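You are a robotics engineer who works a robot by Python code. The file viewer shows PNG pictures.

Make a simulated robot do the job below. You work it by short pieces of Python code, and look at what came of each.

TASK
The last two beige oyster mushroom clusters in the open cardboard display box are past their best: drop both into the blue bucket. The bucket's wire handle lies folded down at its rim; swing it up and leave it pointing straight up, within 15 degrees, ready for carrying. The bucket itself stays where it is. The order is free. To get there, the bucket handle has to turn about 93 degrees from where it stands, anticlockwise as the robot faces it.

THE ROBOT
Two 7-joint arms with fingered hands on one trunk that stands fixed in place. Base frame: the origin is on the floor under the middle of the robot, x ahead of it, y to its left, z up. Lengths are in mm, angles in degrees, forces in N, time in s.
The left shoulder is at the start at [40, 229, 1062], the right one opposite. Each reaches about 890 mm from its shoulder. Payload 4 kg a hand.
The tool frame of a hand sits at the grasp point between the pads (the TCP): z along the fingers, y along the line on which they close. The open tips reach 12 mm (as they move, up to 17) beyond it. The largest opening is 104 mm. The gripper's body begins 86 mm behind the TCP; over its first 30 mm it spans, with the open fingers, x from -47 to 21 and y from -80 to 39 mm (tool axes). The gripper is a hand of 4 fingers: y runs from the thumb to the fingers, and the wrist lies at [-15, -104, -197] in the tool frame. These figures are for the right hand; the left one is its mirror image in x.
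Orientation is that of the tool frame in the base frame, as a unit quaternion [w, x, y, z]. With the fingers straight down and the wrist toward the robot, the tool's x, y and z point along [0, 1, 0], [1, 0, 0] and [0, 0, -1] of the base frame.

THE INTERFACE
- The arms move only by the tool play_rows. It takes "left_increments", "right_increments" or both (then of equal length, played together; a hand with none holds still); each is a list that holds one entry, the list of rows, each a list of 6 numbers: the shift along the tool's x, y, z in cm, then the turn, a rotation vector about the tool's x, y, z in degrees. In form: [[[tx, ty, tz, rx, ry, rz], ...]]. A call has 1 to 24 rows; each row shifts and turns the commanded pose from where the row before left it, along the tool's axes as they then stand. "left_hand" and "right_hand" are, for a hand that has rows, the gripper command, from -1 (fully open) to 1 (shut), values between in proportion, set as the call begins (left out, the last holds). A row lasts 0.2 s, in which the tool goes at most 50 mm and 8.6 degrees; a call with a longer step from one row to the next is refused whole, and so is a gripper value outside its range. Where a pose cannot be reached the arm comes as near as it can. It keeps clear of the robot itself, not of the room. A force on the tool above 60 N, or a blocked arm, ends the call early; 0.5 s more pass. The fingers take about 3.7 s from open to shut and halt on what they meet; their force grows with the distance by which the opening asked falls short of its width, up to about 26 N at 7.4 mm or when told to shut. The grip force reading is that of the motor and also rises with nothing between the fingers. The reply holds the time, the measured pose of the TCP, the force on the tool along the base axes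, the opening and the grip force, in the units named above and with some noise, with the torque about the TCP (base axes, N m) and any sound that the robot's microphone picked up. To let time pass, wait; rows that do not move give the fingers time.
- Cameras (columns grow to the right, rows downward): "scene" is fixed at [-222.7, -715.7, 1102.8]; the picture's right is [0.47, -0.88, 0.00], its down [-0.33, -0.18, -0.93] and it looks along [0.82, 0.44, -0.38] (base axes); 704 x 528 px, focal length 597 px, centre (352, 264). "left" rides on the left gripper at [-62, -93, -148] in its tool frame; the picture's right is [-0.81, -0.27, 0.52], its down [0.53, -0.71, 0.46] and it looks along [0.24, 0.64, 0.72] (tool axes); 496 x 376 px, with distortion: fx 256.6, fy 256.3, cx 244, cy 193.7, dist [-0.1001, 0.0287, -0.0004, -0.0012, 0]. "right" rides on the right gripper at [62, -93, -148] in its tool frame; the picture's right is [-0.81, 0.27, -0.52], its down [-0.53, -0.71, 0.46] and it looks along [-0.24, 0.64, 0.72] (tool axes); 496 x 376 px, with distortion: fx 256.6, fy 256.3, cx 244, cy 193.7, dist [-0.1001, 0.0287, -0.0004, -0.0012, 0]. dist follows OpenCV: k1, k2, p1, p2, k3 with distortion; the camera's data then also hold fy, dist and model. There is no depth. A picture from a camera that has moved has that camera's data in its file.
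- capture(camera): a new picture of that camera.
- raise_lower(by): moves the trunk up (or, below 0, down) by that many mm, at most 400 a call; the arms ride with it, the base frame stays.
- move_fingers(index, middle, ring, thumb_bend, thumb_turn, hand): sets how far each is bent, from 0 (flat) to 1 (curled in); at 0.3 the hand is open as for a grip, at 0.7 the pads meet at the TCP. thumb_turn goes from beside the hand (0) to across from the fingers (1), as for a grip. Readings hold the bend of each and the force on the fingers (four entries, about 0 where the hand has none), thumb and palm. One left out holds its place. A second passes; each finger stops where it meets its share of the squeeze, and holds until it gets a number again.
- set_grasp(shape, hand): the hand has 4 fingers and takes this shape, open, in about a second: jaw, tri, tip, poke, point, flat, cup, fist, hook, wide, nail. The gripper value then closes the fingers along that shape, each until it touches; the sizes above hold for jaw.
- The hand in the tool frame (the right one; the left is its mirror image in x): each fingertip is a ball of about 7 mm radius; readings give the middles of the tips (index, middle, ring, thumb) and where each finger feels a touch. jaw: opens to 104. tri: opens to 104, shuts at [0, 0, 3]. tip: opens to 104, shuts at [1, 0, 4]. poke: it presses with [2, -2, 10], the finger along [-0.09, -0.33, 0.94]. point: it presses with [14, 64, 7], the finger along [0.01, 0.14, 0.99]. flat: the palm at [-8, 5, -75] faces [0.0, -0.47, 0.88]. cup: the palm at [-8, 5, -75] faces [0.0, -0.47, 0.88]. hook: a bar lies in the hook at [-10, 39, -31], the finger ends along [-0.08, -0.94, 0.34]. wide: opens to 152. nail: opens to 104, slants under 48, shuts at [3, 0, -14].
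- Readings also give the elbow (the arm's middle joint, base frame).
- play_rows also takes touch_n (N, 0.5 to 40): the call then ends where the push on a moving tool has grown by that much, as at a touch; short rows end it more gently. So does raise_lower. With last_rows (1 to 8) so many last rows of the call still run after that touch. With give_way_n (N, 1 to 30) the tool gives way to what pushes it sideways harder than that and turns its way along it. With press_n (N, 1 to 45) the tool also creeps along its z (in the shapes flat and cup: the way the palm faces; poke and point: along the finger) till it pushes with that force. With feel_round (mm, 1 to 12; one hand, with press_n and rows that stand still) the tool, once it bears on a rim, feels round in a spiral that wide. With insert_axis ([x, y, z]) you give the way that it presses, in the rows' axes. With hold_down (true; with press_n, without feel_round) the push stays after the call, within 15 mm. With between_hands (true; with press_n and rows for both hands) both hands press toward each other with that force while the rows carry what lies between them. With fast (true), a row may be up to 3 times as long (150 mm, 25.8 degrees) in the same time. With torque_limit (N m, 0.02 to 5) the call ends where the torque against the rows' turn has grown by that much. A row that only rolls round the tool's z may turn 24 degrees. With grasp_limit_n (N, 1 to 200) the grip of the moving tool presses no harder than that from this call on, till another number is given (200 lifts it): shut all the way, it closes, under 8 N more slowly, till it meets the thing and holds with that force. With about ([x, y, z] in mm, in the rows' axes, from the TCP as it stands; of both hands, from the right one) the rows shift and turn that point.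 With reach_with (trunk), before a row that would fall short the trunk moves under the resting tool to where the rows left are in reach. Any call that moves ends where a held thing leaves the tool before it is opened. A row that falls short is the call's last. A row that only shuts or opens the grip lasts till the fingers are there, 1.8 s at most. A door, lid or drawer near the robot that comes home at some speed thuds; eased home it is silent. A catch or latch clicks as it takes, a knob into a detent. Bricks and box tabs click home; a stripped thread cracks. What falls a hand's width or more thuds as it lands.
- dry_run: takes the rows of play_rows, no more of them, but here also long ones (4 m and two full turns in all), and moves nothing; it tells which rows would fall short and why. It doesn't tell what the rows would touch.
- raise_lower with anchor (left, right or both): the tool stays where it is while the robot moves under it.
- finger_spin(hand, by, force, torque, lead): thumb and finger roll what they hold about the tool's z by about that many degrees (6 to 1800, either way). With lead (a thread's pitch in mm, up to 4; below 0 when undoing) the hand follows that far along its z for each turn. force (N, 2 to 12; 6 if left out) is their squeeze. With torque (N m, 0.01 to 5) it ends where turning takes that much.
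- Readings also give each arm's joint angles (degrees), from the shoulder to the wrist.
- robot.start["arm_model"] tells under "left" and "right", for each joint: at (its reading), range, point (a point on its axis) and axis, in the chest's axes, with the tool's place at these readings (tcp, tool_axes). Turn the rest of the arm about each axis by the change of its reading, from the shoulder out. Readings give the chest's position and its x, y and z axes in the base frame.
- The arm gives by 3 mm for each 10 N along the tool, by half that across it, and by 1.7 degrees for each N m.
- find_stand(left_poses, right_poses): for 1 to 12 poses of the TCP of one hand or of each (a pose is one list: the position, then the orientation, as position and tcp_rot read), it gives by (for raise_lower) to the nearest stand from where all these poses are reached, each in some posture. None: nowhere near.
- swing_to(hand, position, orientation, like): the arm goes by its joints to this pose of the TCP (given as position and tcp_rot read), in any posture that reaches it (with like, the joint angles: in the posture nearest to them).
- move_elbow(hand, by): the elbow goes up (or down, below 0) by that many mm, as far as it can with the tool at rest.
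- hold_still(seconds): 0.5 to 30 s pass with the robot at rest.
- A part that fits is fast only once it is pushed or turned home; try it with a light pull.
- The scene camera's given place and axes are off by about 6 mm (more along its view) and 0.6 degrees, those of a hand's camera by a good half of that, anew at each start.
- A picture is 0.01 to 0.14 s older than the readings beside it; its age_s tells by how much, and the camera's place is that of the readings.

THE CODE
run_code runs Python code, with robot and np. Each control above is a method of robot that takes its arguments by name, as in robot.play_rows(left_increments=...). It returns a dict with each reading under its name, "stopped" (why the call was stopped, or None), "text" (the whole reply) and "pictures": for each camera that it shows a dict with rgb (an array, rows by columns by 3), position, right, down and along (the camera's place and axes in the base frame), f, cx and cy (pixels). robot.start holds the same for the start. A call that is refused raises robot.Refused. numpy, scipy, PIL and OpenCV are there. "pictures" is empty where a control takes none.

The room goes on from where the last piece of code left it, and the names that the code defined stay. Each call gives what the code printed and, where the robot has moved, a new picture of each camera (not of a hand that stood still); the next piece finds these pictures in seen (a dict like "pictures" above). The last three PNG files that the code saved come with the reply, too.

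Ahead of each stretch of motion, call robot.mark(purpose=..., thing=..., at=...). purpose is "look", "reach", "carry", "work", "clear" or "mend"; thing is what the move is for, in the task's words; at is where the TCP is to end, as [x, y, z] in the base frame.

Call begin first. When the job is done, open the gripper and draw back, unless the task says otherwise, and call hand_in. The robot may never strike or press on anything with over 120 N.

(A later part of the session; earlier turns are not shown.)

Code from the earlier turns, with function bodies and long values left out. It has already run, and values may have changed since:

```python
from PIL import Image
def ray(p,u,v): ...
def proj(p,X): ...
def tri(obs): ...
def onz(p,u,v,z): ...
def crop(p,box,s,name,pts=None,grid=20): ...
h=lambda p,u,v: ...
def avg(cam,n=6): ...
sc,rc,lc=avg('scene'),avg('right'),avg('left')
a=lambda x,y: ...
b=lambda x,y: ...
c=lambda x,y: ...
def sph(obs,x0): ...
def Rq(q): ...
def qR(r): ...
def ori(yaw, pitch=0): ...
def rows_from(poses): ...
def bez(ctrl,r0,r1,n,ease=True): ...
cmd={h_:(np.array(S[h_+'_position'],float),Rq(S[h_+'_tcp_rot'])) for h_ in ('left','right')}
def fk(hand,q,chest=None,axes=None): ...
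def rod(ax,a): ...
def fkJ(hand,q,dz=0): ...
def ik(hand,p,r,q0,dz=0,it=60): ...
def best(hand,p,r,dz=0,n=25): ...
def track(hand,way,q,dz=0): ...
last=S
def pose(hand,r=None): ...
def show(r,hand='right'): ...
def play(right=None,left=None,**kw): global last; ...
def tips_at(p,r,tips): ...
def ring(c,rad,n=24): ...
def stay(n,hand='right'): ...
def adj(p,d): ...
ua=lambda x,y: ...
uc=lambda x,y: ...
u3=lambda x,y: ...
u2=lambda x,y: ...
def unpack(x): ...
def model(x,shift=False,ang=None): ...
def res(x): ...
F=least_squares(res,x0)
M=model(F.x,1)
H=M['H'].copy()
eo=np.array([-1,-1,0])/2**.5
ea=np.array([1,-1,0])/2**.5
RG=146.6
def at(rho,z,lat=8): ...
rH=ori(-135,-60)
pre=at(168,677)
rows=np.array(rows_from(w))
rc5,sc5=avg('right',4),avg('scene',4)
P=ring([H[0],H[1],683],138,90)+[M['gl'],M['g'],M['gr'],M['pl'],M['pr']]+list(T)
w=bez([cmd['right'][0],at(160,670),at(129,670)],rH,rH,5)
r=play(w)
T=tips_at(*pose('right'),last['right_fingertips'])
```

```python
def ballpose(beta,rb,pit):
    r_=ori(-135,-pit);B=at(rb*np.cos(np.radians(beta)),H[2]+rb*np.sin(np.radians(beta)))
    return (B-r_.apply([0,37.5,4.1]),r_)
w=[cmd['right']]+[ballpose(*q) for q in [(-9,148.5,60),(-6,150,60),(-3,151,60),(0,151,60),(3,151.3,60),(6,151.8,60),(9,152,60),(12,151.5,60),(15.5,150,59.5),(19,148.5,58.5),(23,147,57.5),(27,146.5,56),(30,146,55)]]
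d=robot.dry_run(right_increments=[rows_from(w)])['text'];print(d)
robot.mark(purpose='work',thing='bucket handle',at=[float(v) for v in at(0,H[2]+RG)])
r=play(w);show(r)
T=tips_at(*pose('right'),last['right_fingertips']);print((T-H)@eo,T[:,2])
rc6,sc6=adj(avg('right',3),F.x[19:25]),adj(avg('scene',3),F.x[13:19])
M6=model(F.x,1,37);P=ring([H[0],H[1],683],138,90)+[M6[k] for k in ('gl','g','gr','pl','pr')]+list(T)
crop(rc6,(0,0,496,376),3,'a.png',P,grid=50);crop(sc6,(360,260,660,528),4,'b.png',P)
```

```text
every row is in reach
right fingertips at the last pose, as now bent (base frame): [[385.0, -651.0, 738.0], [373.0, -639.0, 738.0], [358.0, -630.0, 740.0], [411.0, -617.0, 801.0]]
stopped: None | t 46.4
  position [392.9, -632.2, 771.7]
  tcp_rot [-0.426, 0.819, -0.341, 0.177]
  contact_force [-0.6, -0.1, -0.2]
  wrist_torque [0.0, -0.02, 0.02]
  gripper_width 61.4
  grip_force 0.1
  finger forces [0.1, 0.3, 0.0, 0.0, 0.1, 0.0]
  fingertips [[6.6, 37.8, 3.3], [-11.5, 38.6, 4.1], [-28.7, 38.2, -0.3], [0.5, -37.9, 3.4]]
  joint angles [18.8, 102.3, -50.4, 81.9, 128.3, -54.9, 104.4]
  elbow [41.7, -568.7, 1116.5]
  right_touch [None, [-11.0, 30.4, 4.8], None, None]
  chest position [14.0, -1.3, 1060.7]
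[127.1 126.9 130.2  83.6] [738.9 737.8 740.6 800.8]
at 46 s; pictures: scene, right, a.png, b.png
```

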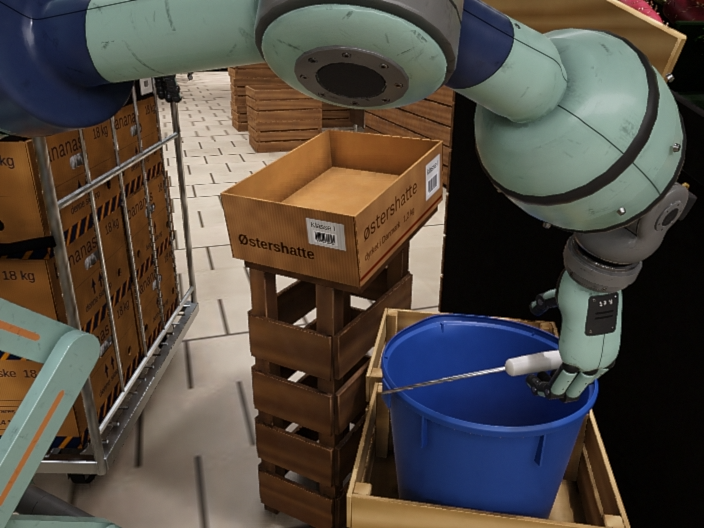

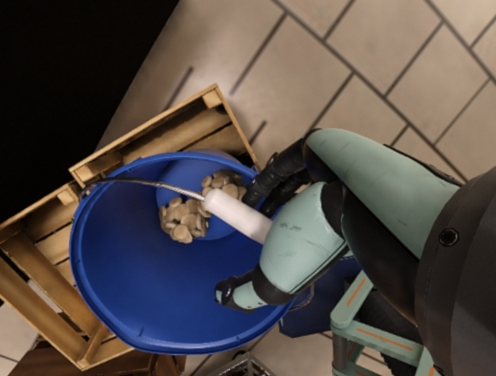

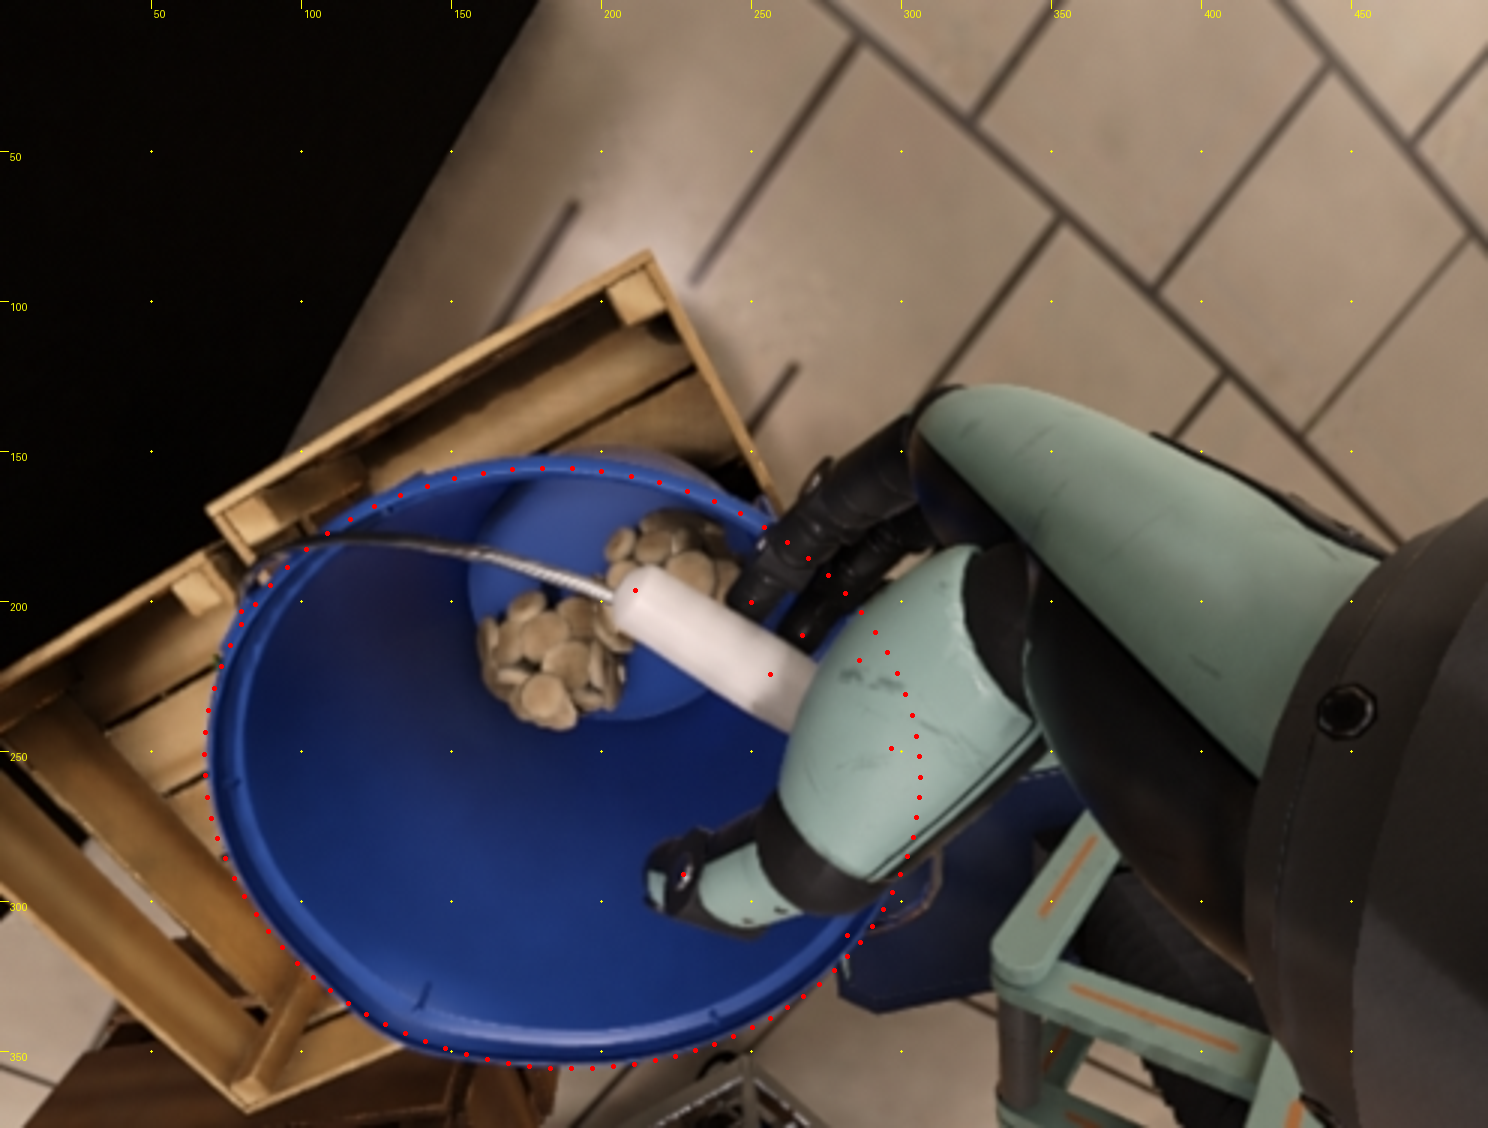

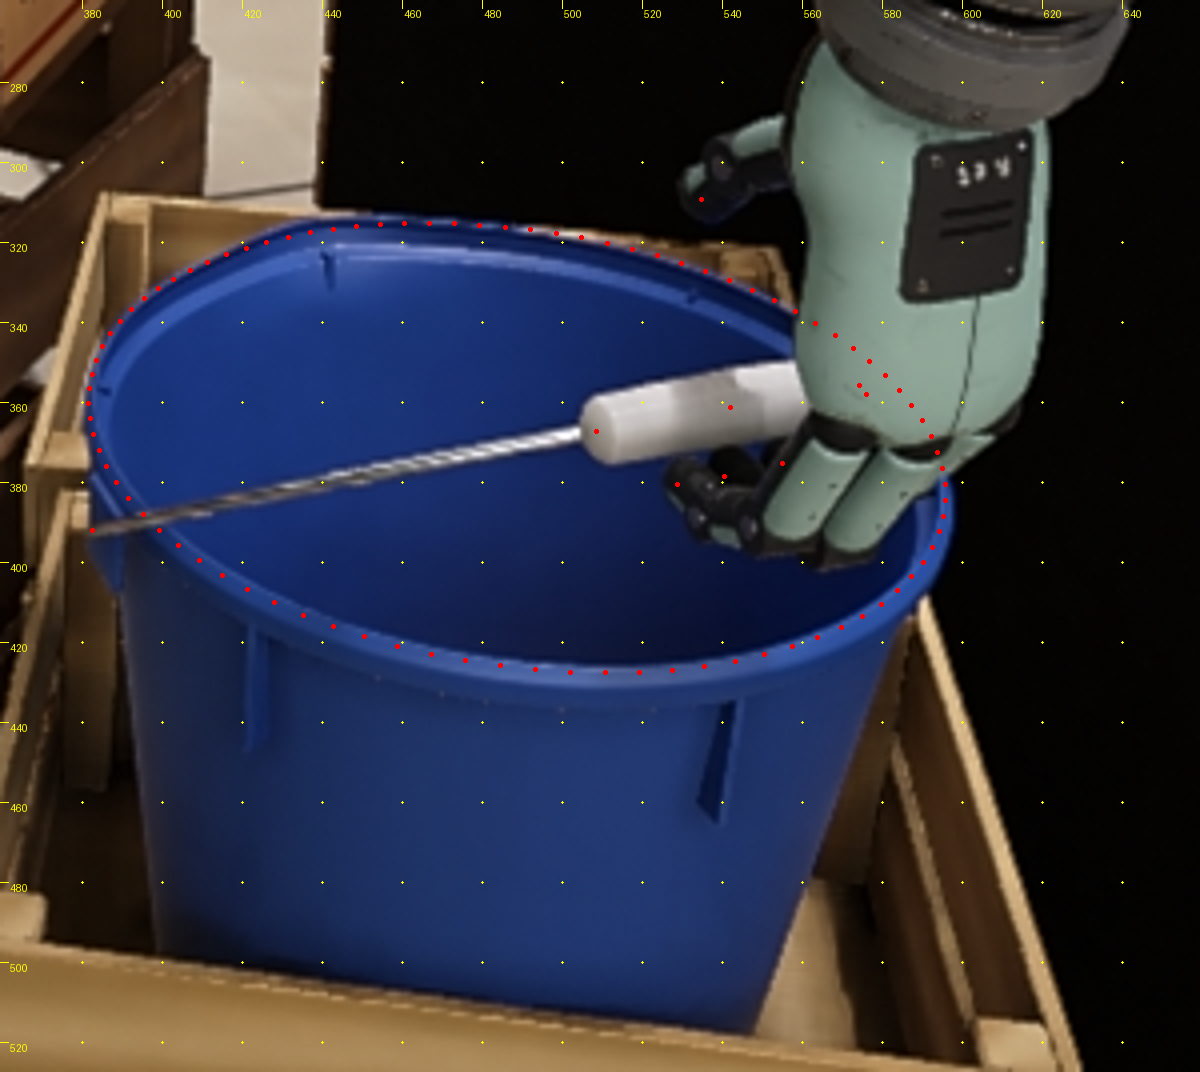

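```python
def grippose(al,pit,rg=RG):
    r_=ori(-135,-pit);B=at(rg*np.cos(np.radians(al)),H[2]+rg*np.sin(np.radians(al)))
    return (B-r_.apply([0,0,3.5]),r_)
s=np.linspace(0,1,13)[1:];s=0.4*s+0.6*(3*s**2-2*s**3)
w=[cmd['right']]+[grippose(45+45*t,55-42*t,RG+1.3*(1-t)) for t in s]
d=robot.dry_run(right_increments=[rows_from(w)])['text'];print(d)
if d.startswith('every'):
    robot.mark(purpose='work',thing='bucket handle',at=[float(v) for v in w[-1][0]])
    r=play(w,right_hand=0.69);show(r)
    T=tips_at(*pose('right'),last['right_fingertips']);print((T-H)@eo,T[:,2])
    rc7,sc7=avg('right',3),adj(avg('scene',3),F.x[13:19])
    M7=model(F.x,1,90);P=ring([H[0],H[1],683],138,90)+[M7[k] for k in ('gl','g','gr','pl','pr')]+list(T)
    crop(rc7,(0,0,496,376),3,'a.png',P,grid=50);crop(sc7,(340,160,660,480),4,'b.png',P)
```

```text
every row is in reach
right fingertips at the last pose, as now bent (base frame): [[448.0, -588.0, 803.0], [436.0, -576.0, 803.0], [423.0, -565.0, 807.0], [496.0, -532.0, 821.0]]
stopped: None | t 49.9
  position [470.2, -558.3, 815.6]
  tcp_rot [-0.105, 0.917, -0.382, 0.041]
  contact_force [-0.5, 0.0, 0.6]
  wrist_torque [0.02, -0.02, 0.01]
  gripper_width 20.5
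  grip_force 0.0
  finger forces [0.4, 0.1, 0.1, 0.0, 0.6, 0.0]
  fingertips [[6.3, 14.8, 3.8], [-11.0, 21.6, 3.9], [-28.7, 19.8, 0.5], [0.2, -16.4, 2.2]]
  joint angles [62.5, 70.1, -57.3, 85.2, 66.3, -115.0, 143.4]
  elbow [174.4, -542.4, 1012.4]
  right_touch [[5.2, 8.3, 5.7], None, None, [-0.6, -10.5, 5.1]]
  chest position [14.5, 0.8, 1062.6]
[ 14.8  21.3  20.3 -15.3] [808.5 807.  810.8 817.1]
at 50 s; pictures: scene, right, a.png, b.png
```

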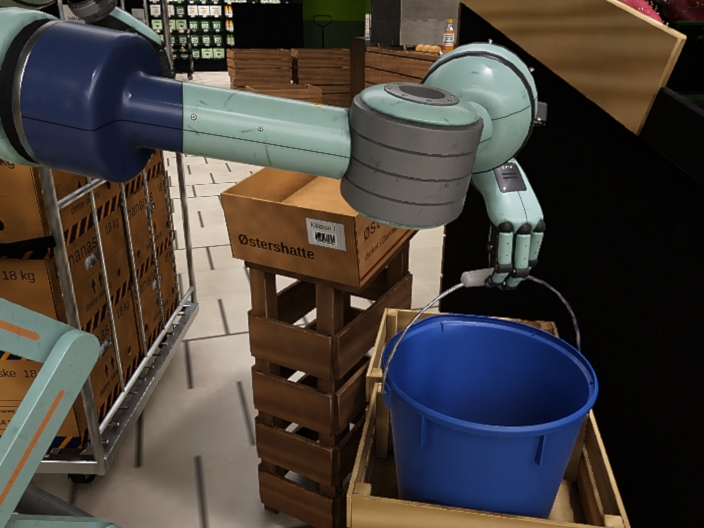

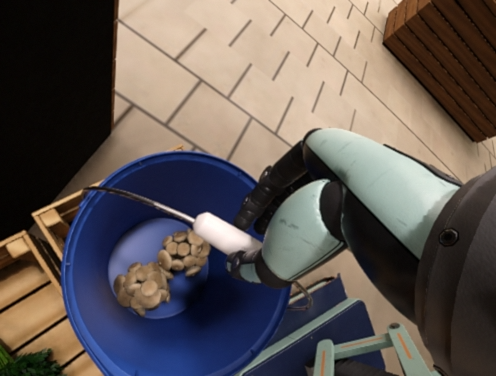

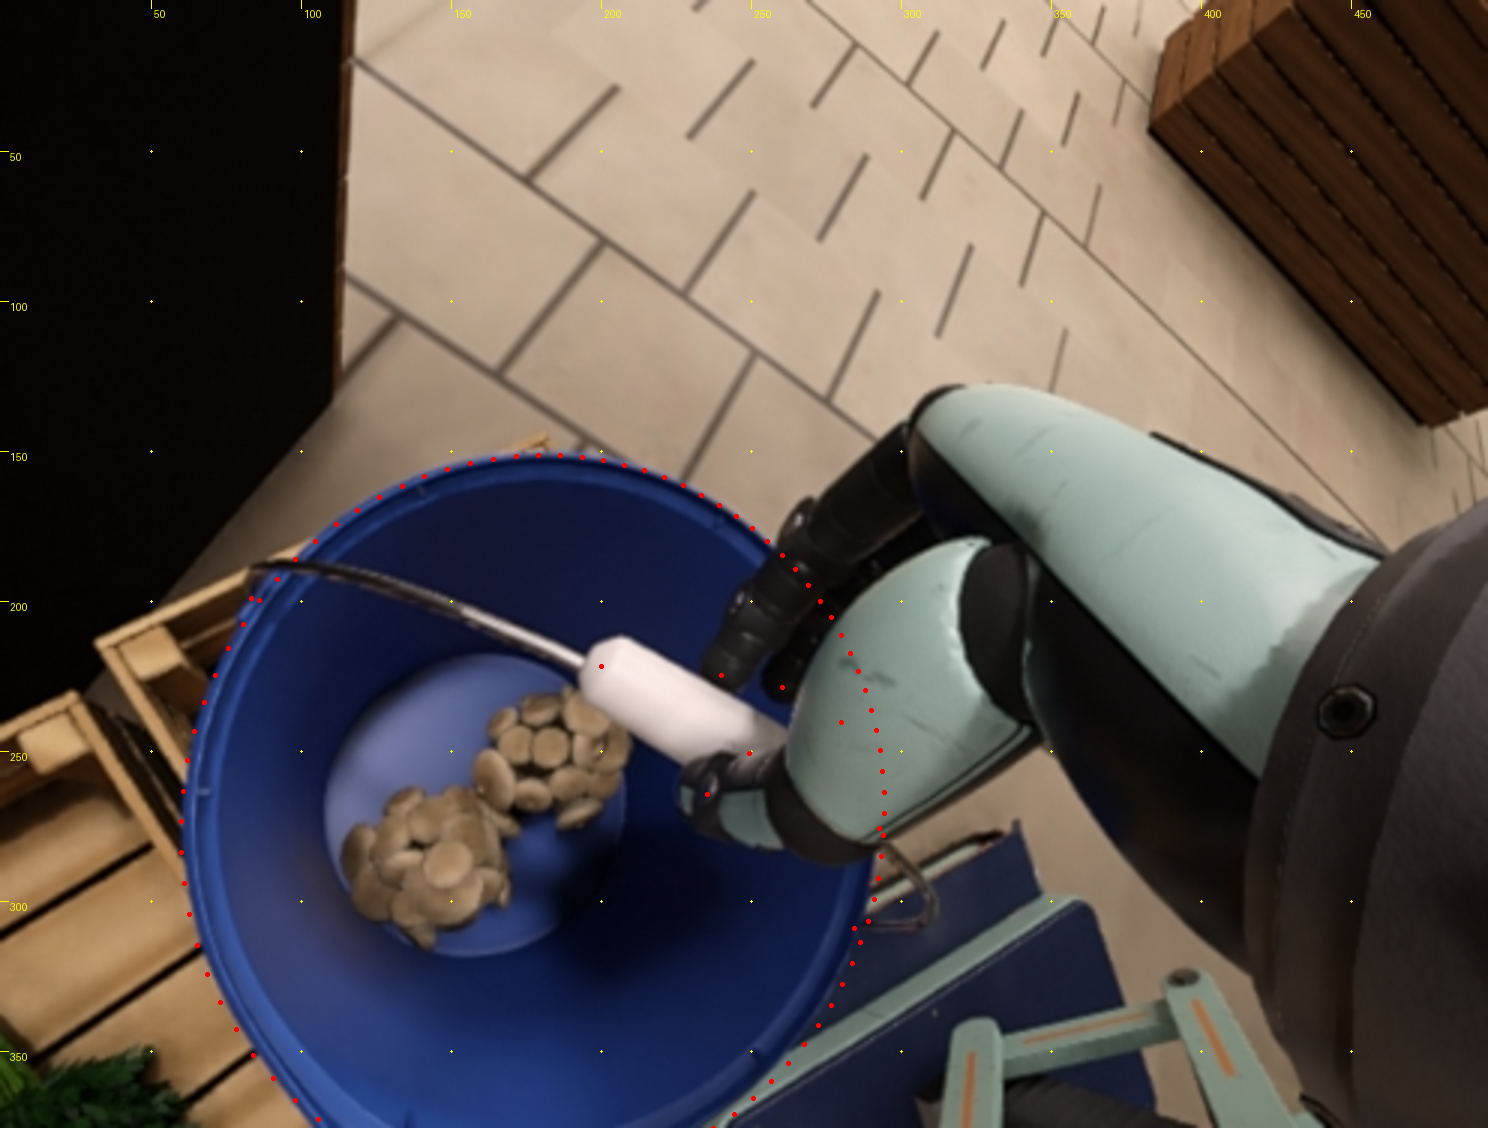

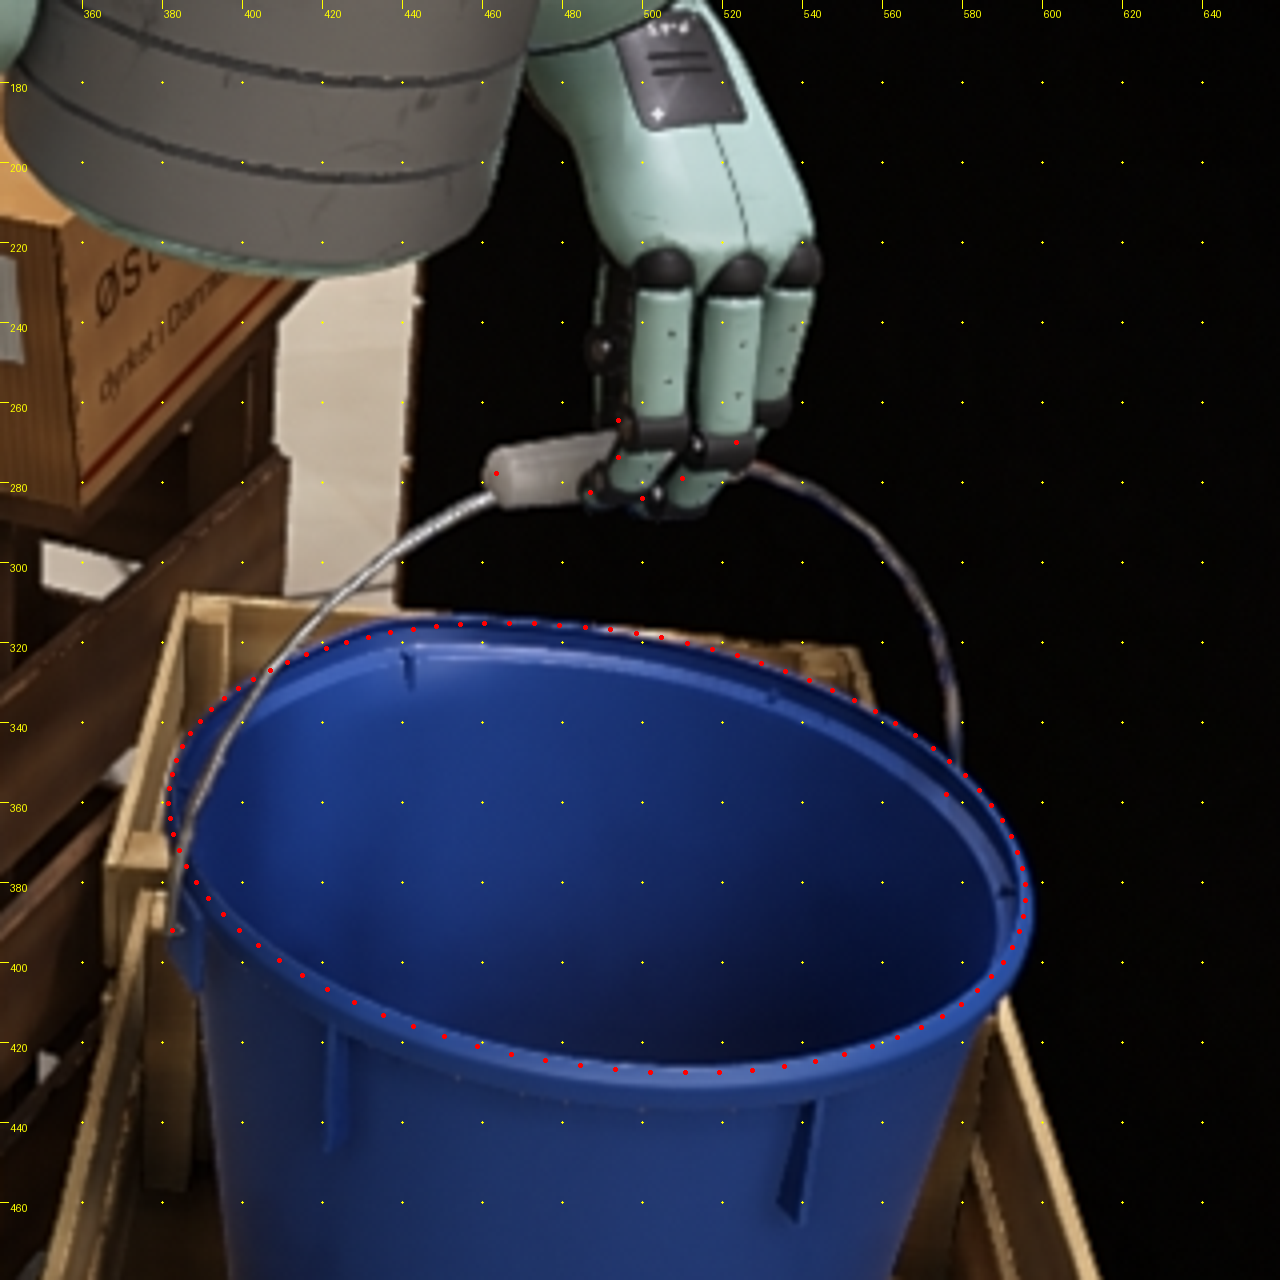

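```python
out=at(90,950)
w=bez([cmd['right'][0],at(15,890),out],cmd['right'][1],ori(-125,-35),8)
d=robot.dry_run(right_increments=[rows_from(w)])['text'];print(d)
robot.mark(purpose='clear',thing='bucket handle',at=[float(v) for v in out])
r=play(stay(1),right_hand=0.1);show(r)
sc8=adj(avg('scene',3),F.x[13:19]);crop(sc8,(340,160,660,480),4,'b.png',[M7[k] for k in ('gl','g','gr','pl','pr')])
```

```text
every row is in reach
right fingertips at the last pose, as now bent (base frame): [[405.0, -633.0, 938.0], [388.0, -628.0, 934.0], [374.0, -619.0, 939.0], [415.0, -609.0, 958.0]]
stopped: None | t 50.9
  position [470.3, -558.4, 815.3]
  tcp_rot [-0.105, 0.917, -0.382, 0.041]
  contact_force [-0.2, 0.4, 0.3]
  wrist_torque [-0.01, 0.01, -0.02]
  gripper_width 69.5
  grip_force 0.1
  finger forces [0.0, 0.1, 0.0, 0.0, 0.1, 0.0]
  fingertips [[5.9, 41.3, 3.1], [-10.8, 40.8, 3.5], [-28.2, 40.7, -0.6], [-0.3, -41.8, 3.7]]
  joint angles [62.4, 70.1, -57.3, 85.2, 66.3, -115.0, 143.4]
  elbow [174.4, -542.4, 1012.4]
  chest position [14.6, 0.7, 1062.6]
at 51 s; pictures: scene, right, b.png
```

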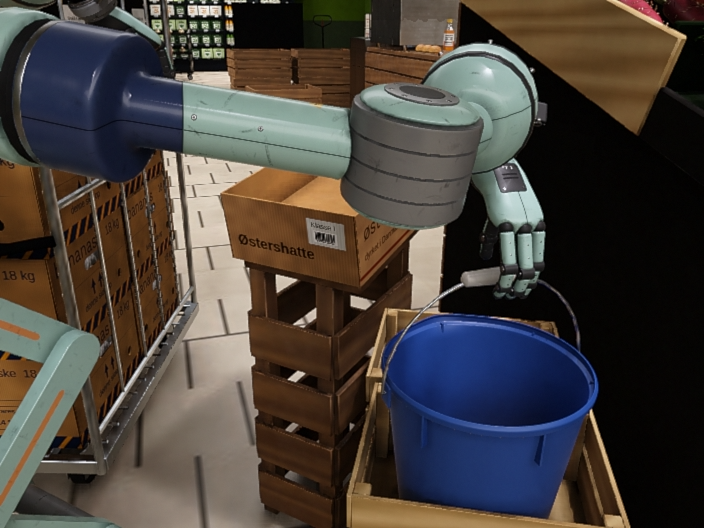

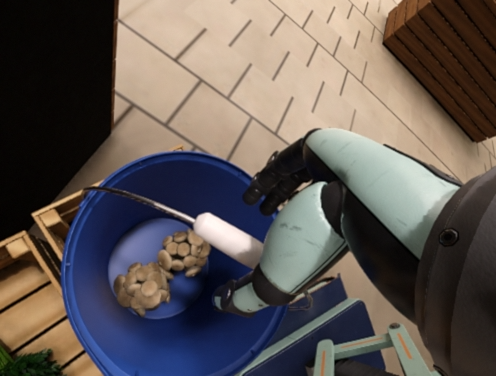

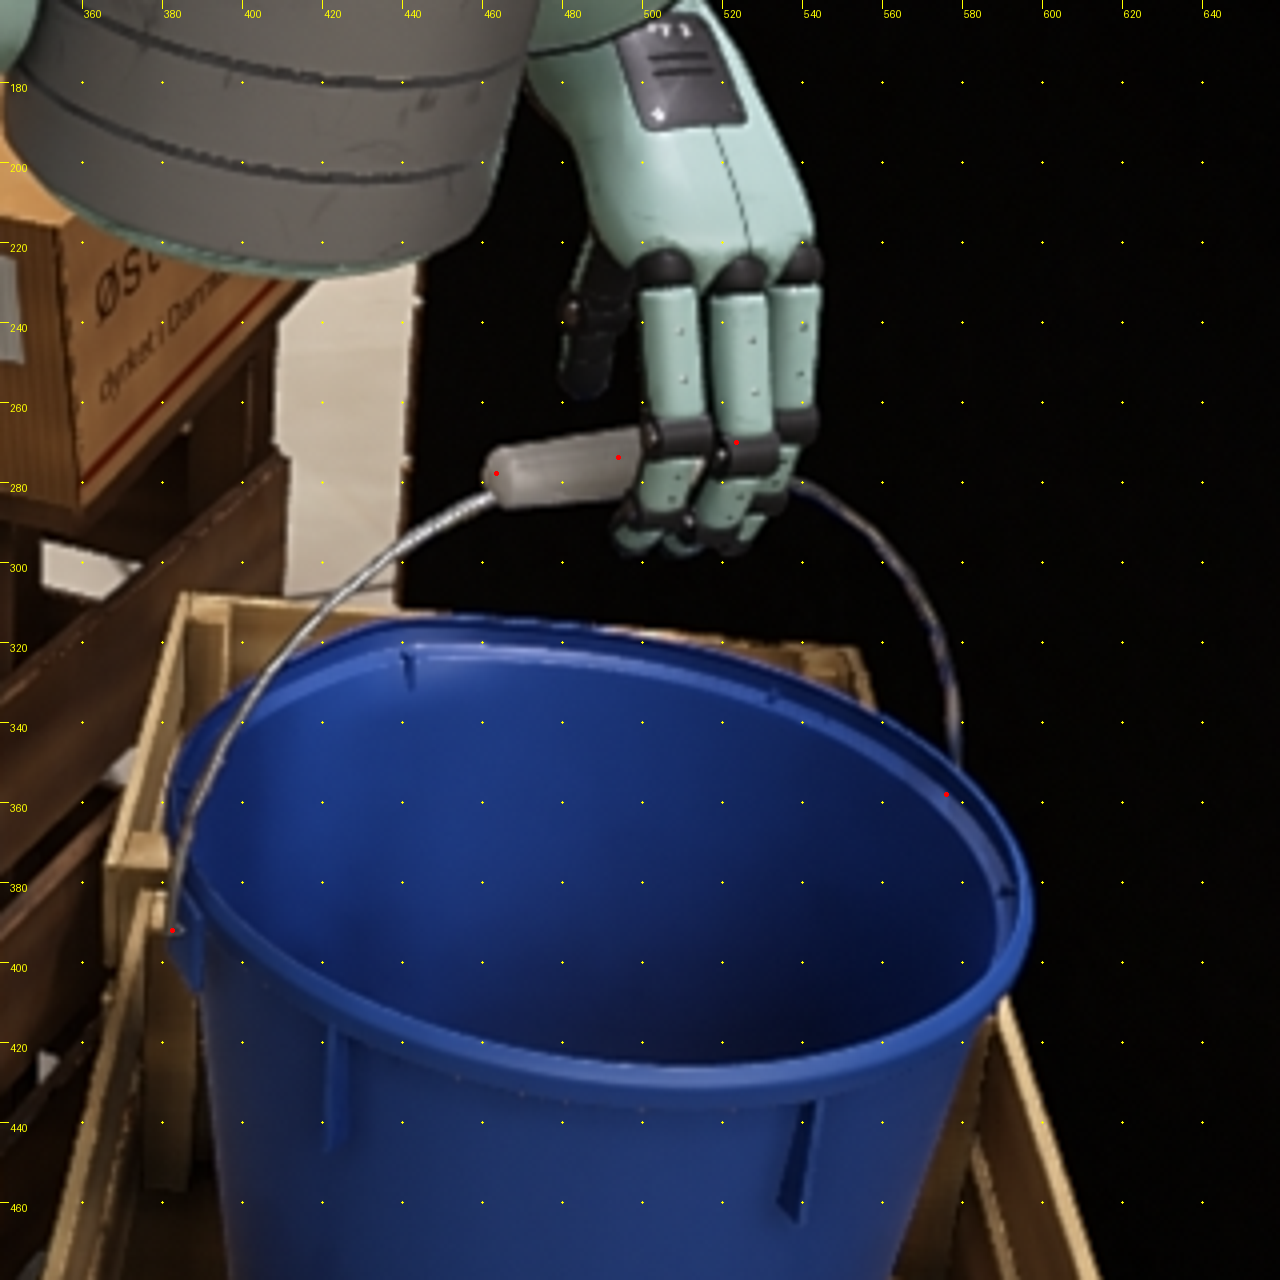

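```python
r=play(w,right_hand=-1);show(r)
rc9,sc9=avg('right',3),adj(avg('scene',3),F.x[13:19])
P=[model(F.x,1,an)[k] for an in (75,90,105) for k in ('gl','gr')]+[M7['pl'],M7['pr']]
crop(rc9,(0,100,330,376),4,'a.png',P);crop(sc9,(340,200,660,480),4,'b.png',P)
Image.fromarray(np.clip(np.abs(sc9['rgb'].astype(int)-sc['rgb'])*3,0,255).astype(np.uint8)).save('c.png')
```

```text
stopped: None | t 53.0
  position [405.8, -623.0, 951.8]
  tcp_rot [-0.287, 0.909, -0.287, 0.091]
  contact_force [0.1, 0.9, 0.0]
  wrist_torque [0.0, -0.01, -0.01]
  gripper_width 151.5
  grip_force 0.1
  finger forces [0.1, 0.0, 0.1, 0.1, 0.0, 0.0]
  fingertips [[6.0, 81.8, -14.0], [-12.4, 82.4, -14.4], [-28.2, 83.8, -17.2], [-0.1, -83.9, -14.4]]
  joint angles [65.7, 90.0, -46.0, 84.0, 86.2, -109.6, 118.1]
  elbow [67.5, -570.7, 1075.9]
  chest position [14.4, 0.7, 1062.6]
at 53 s; pictures: scene, right, a.png, b.png, c.png
```

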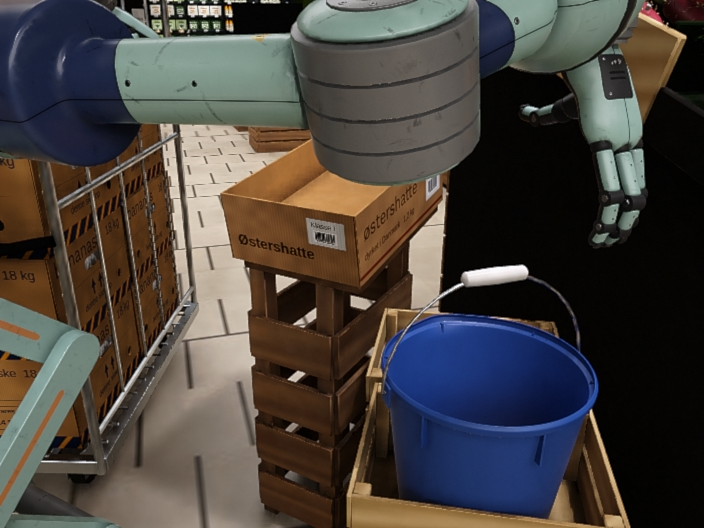

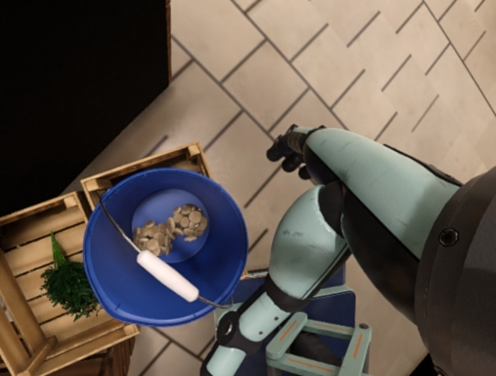

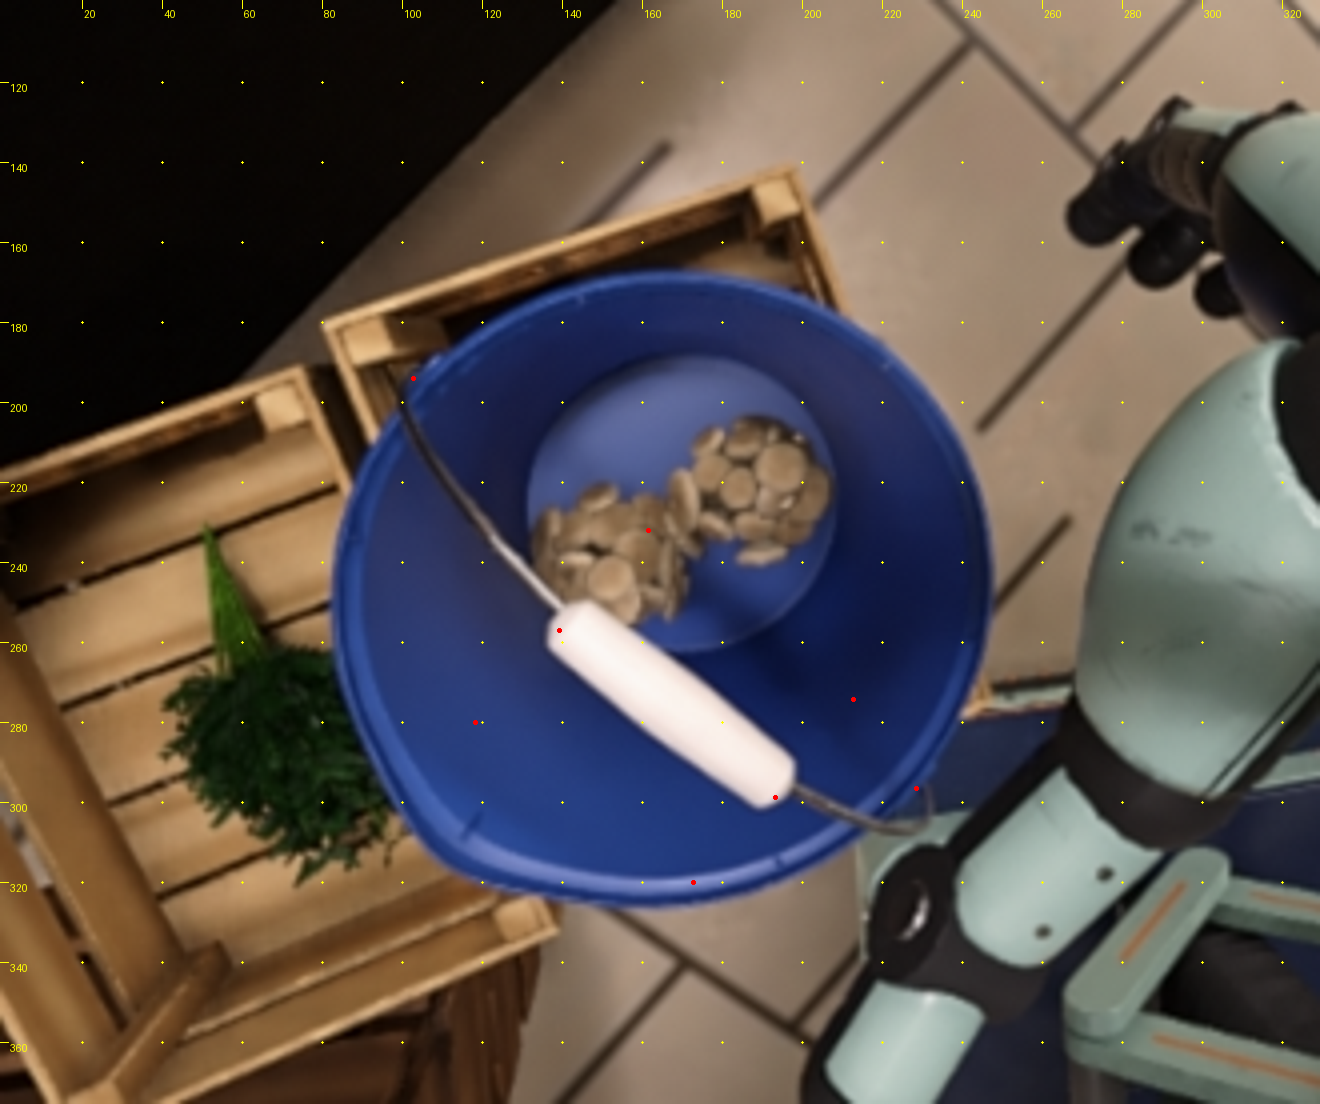

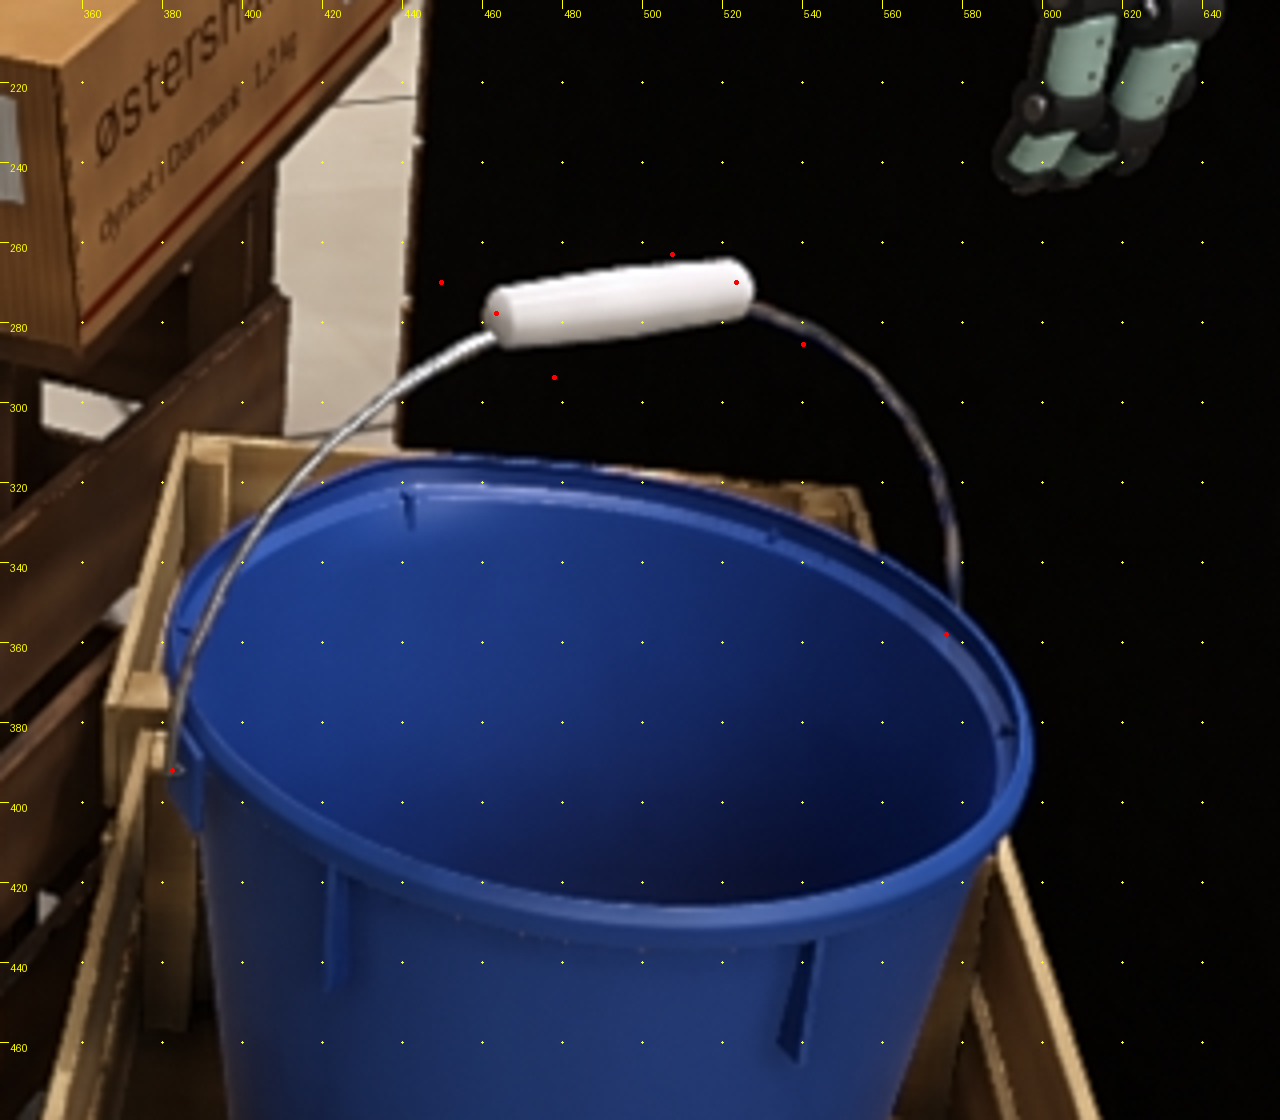

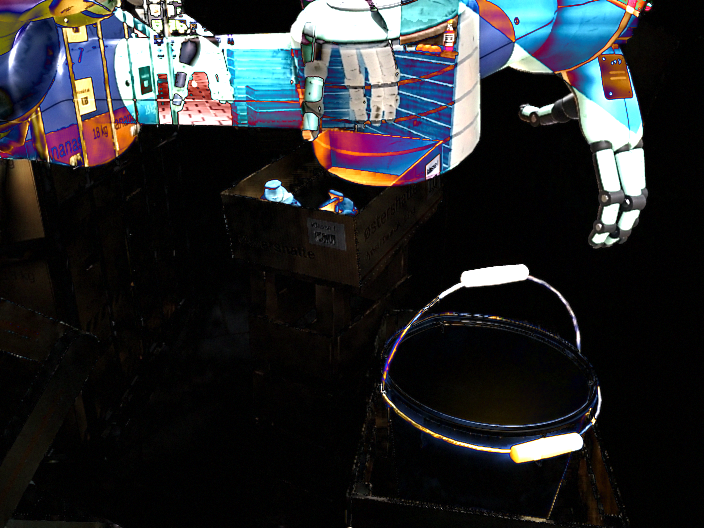

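Request:
hand_in()

```text
Handed in.
```

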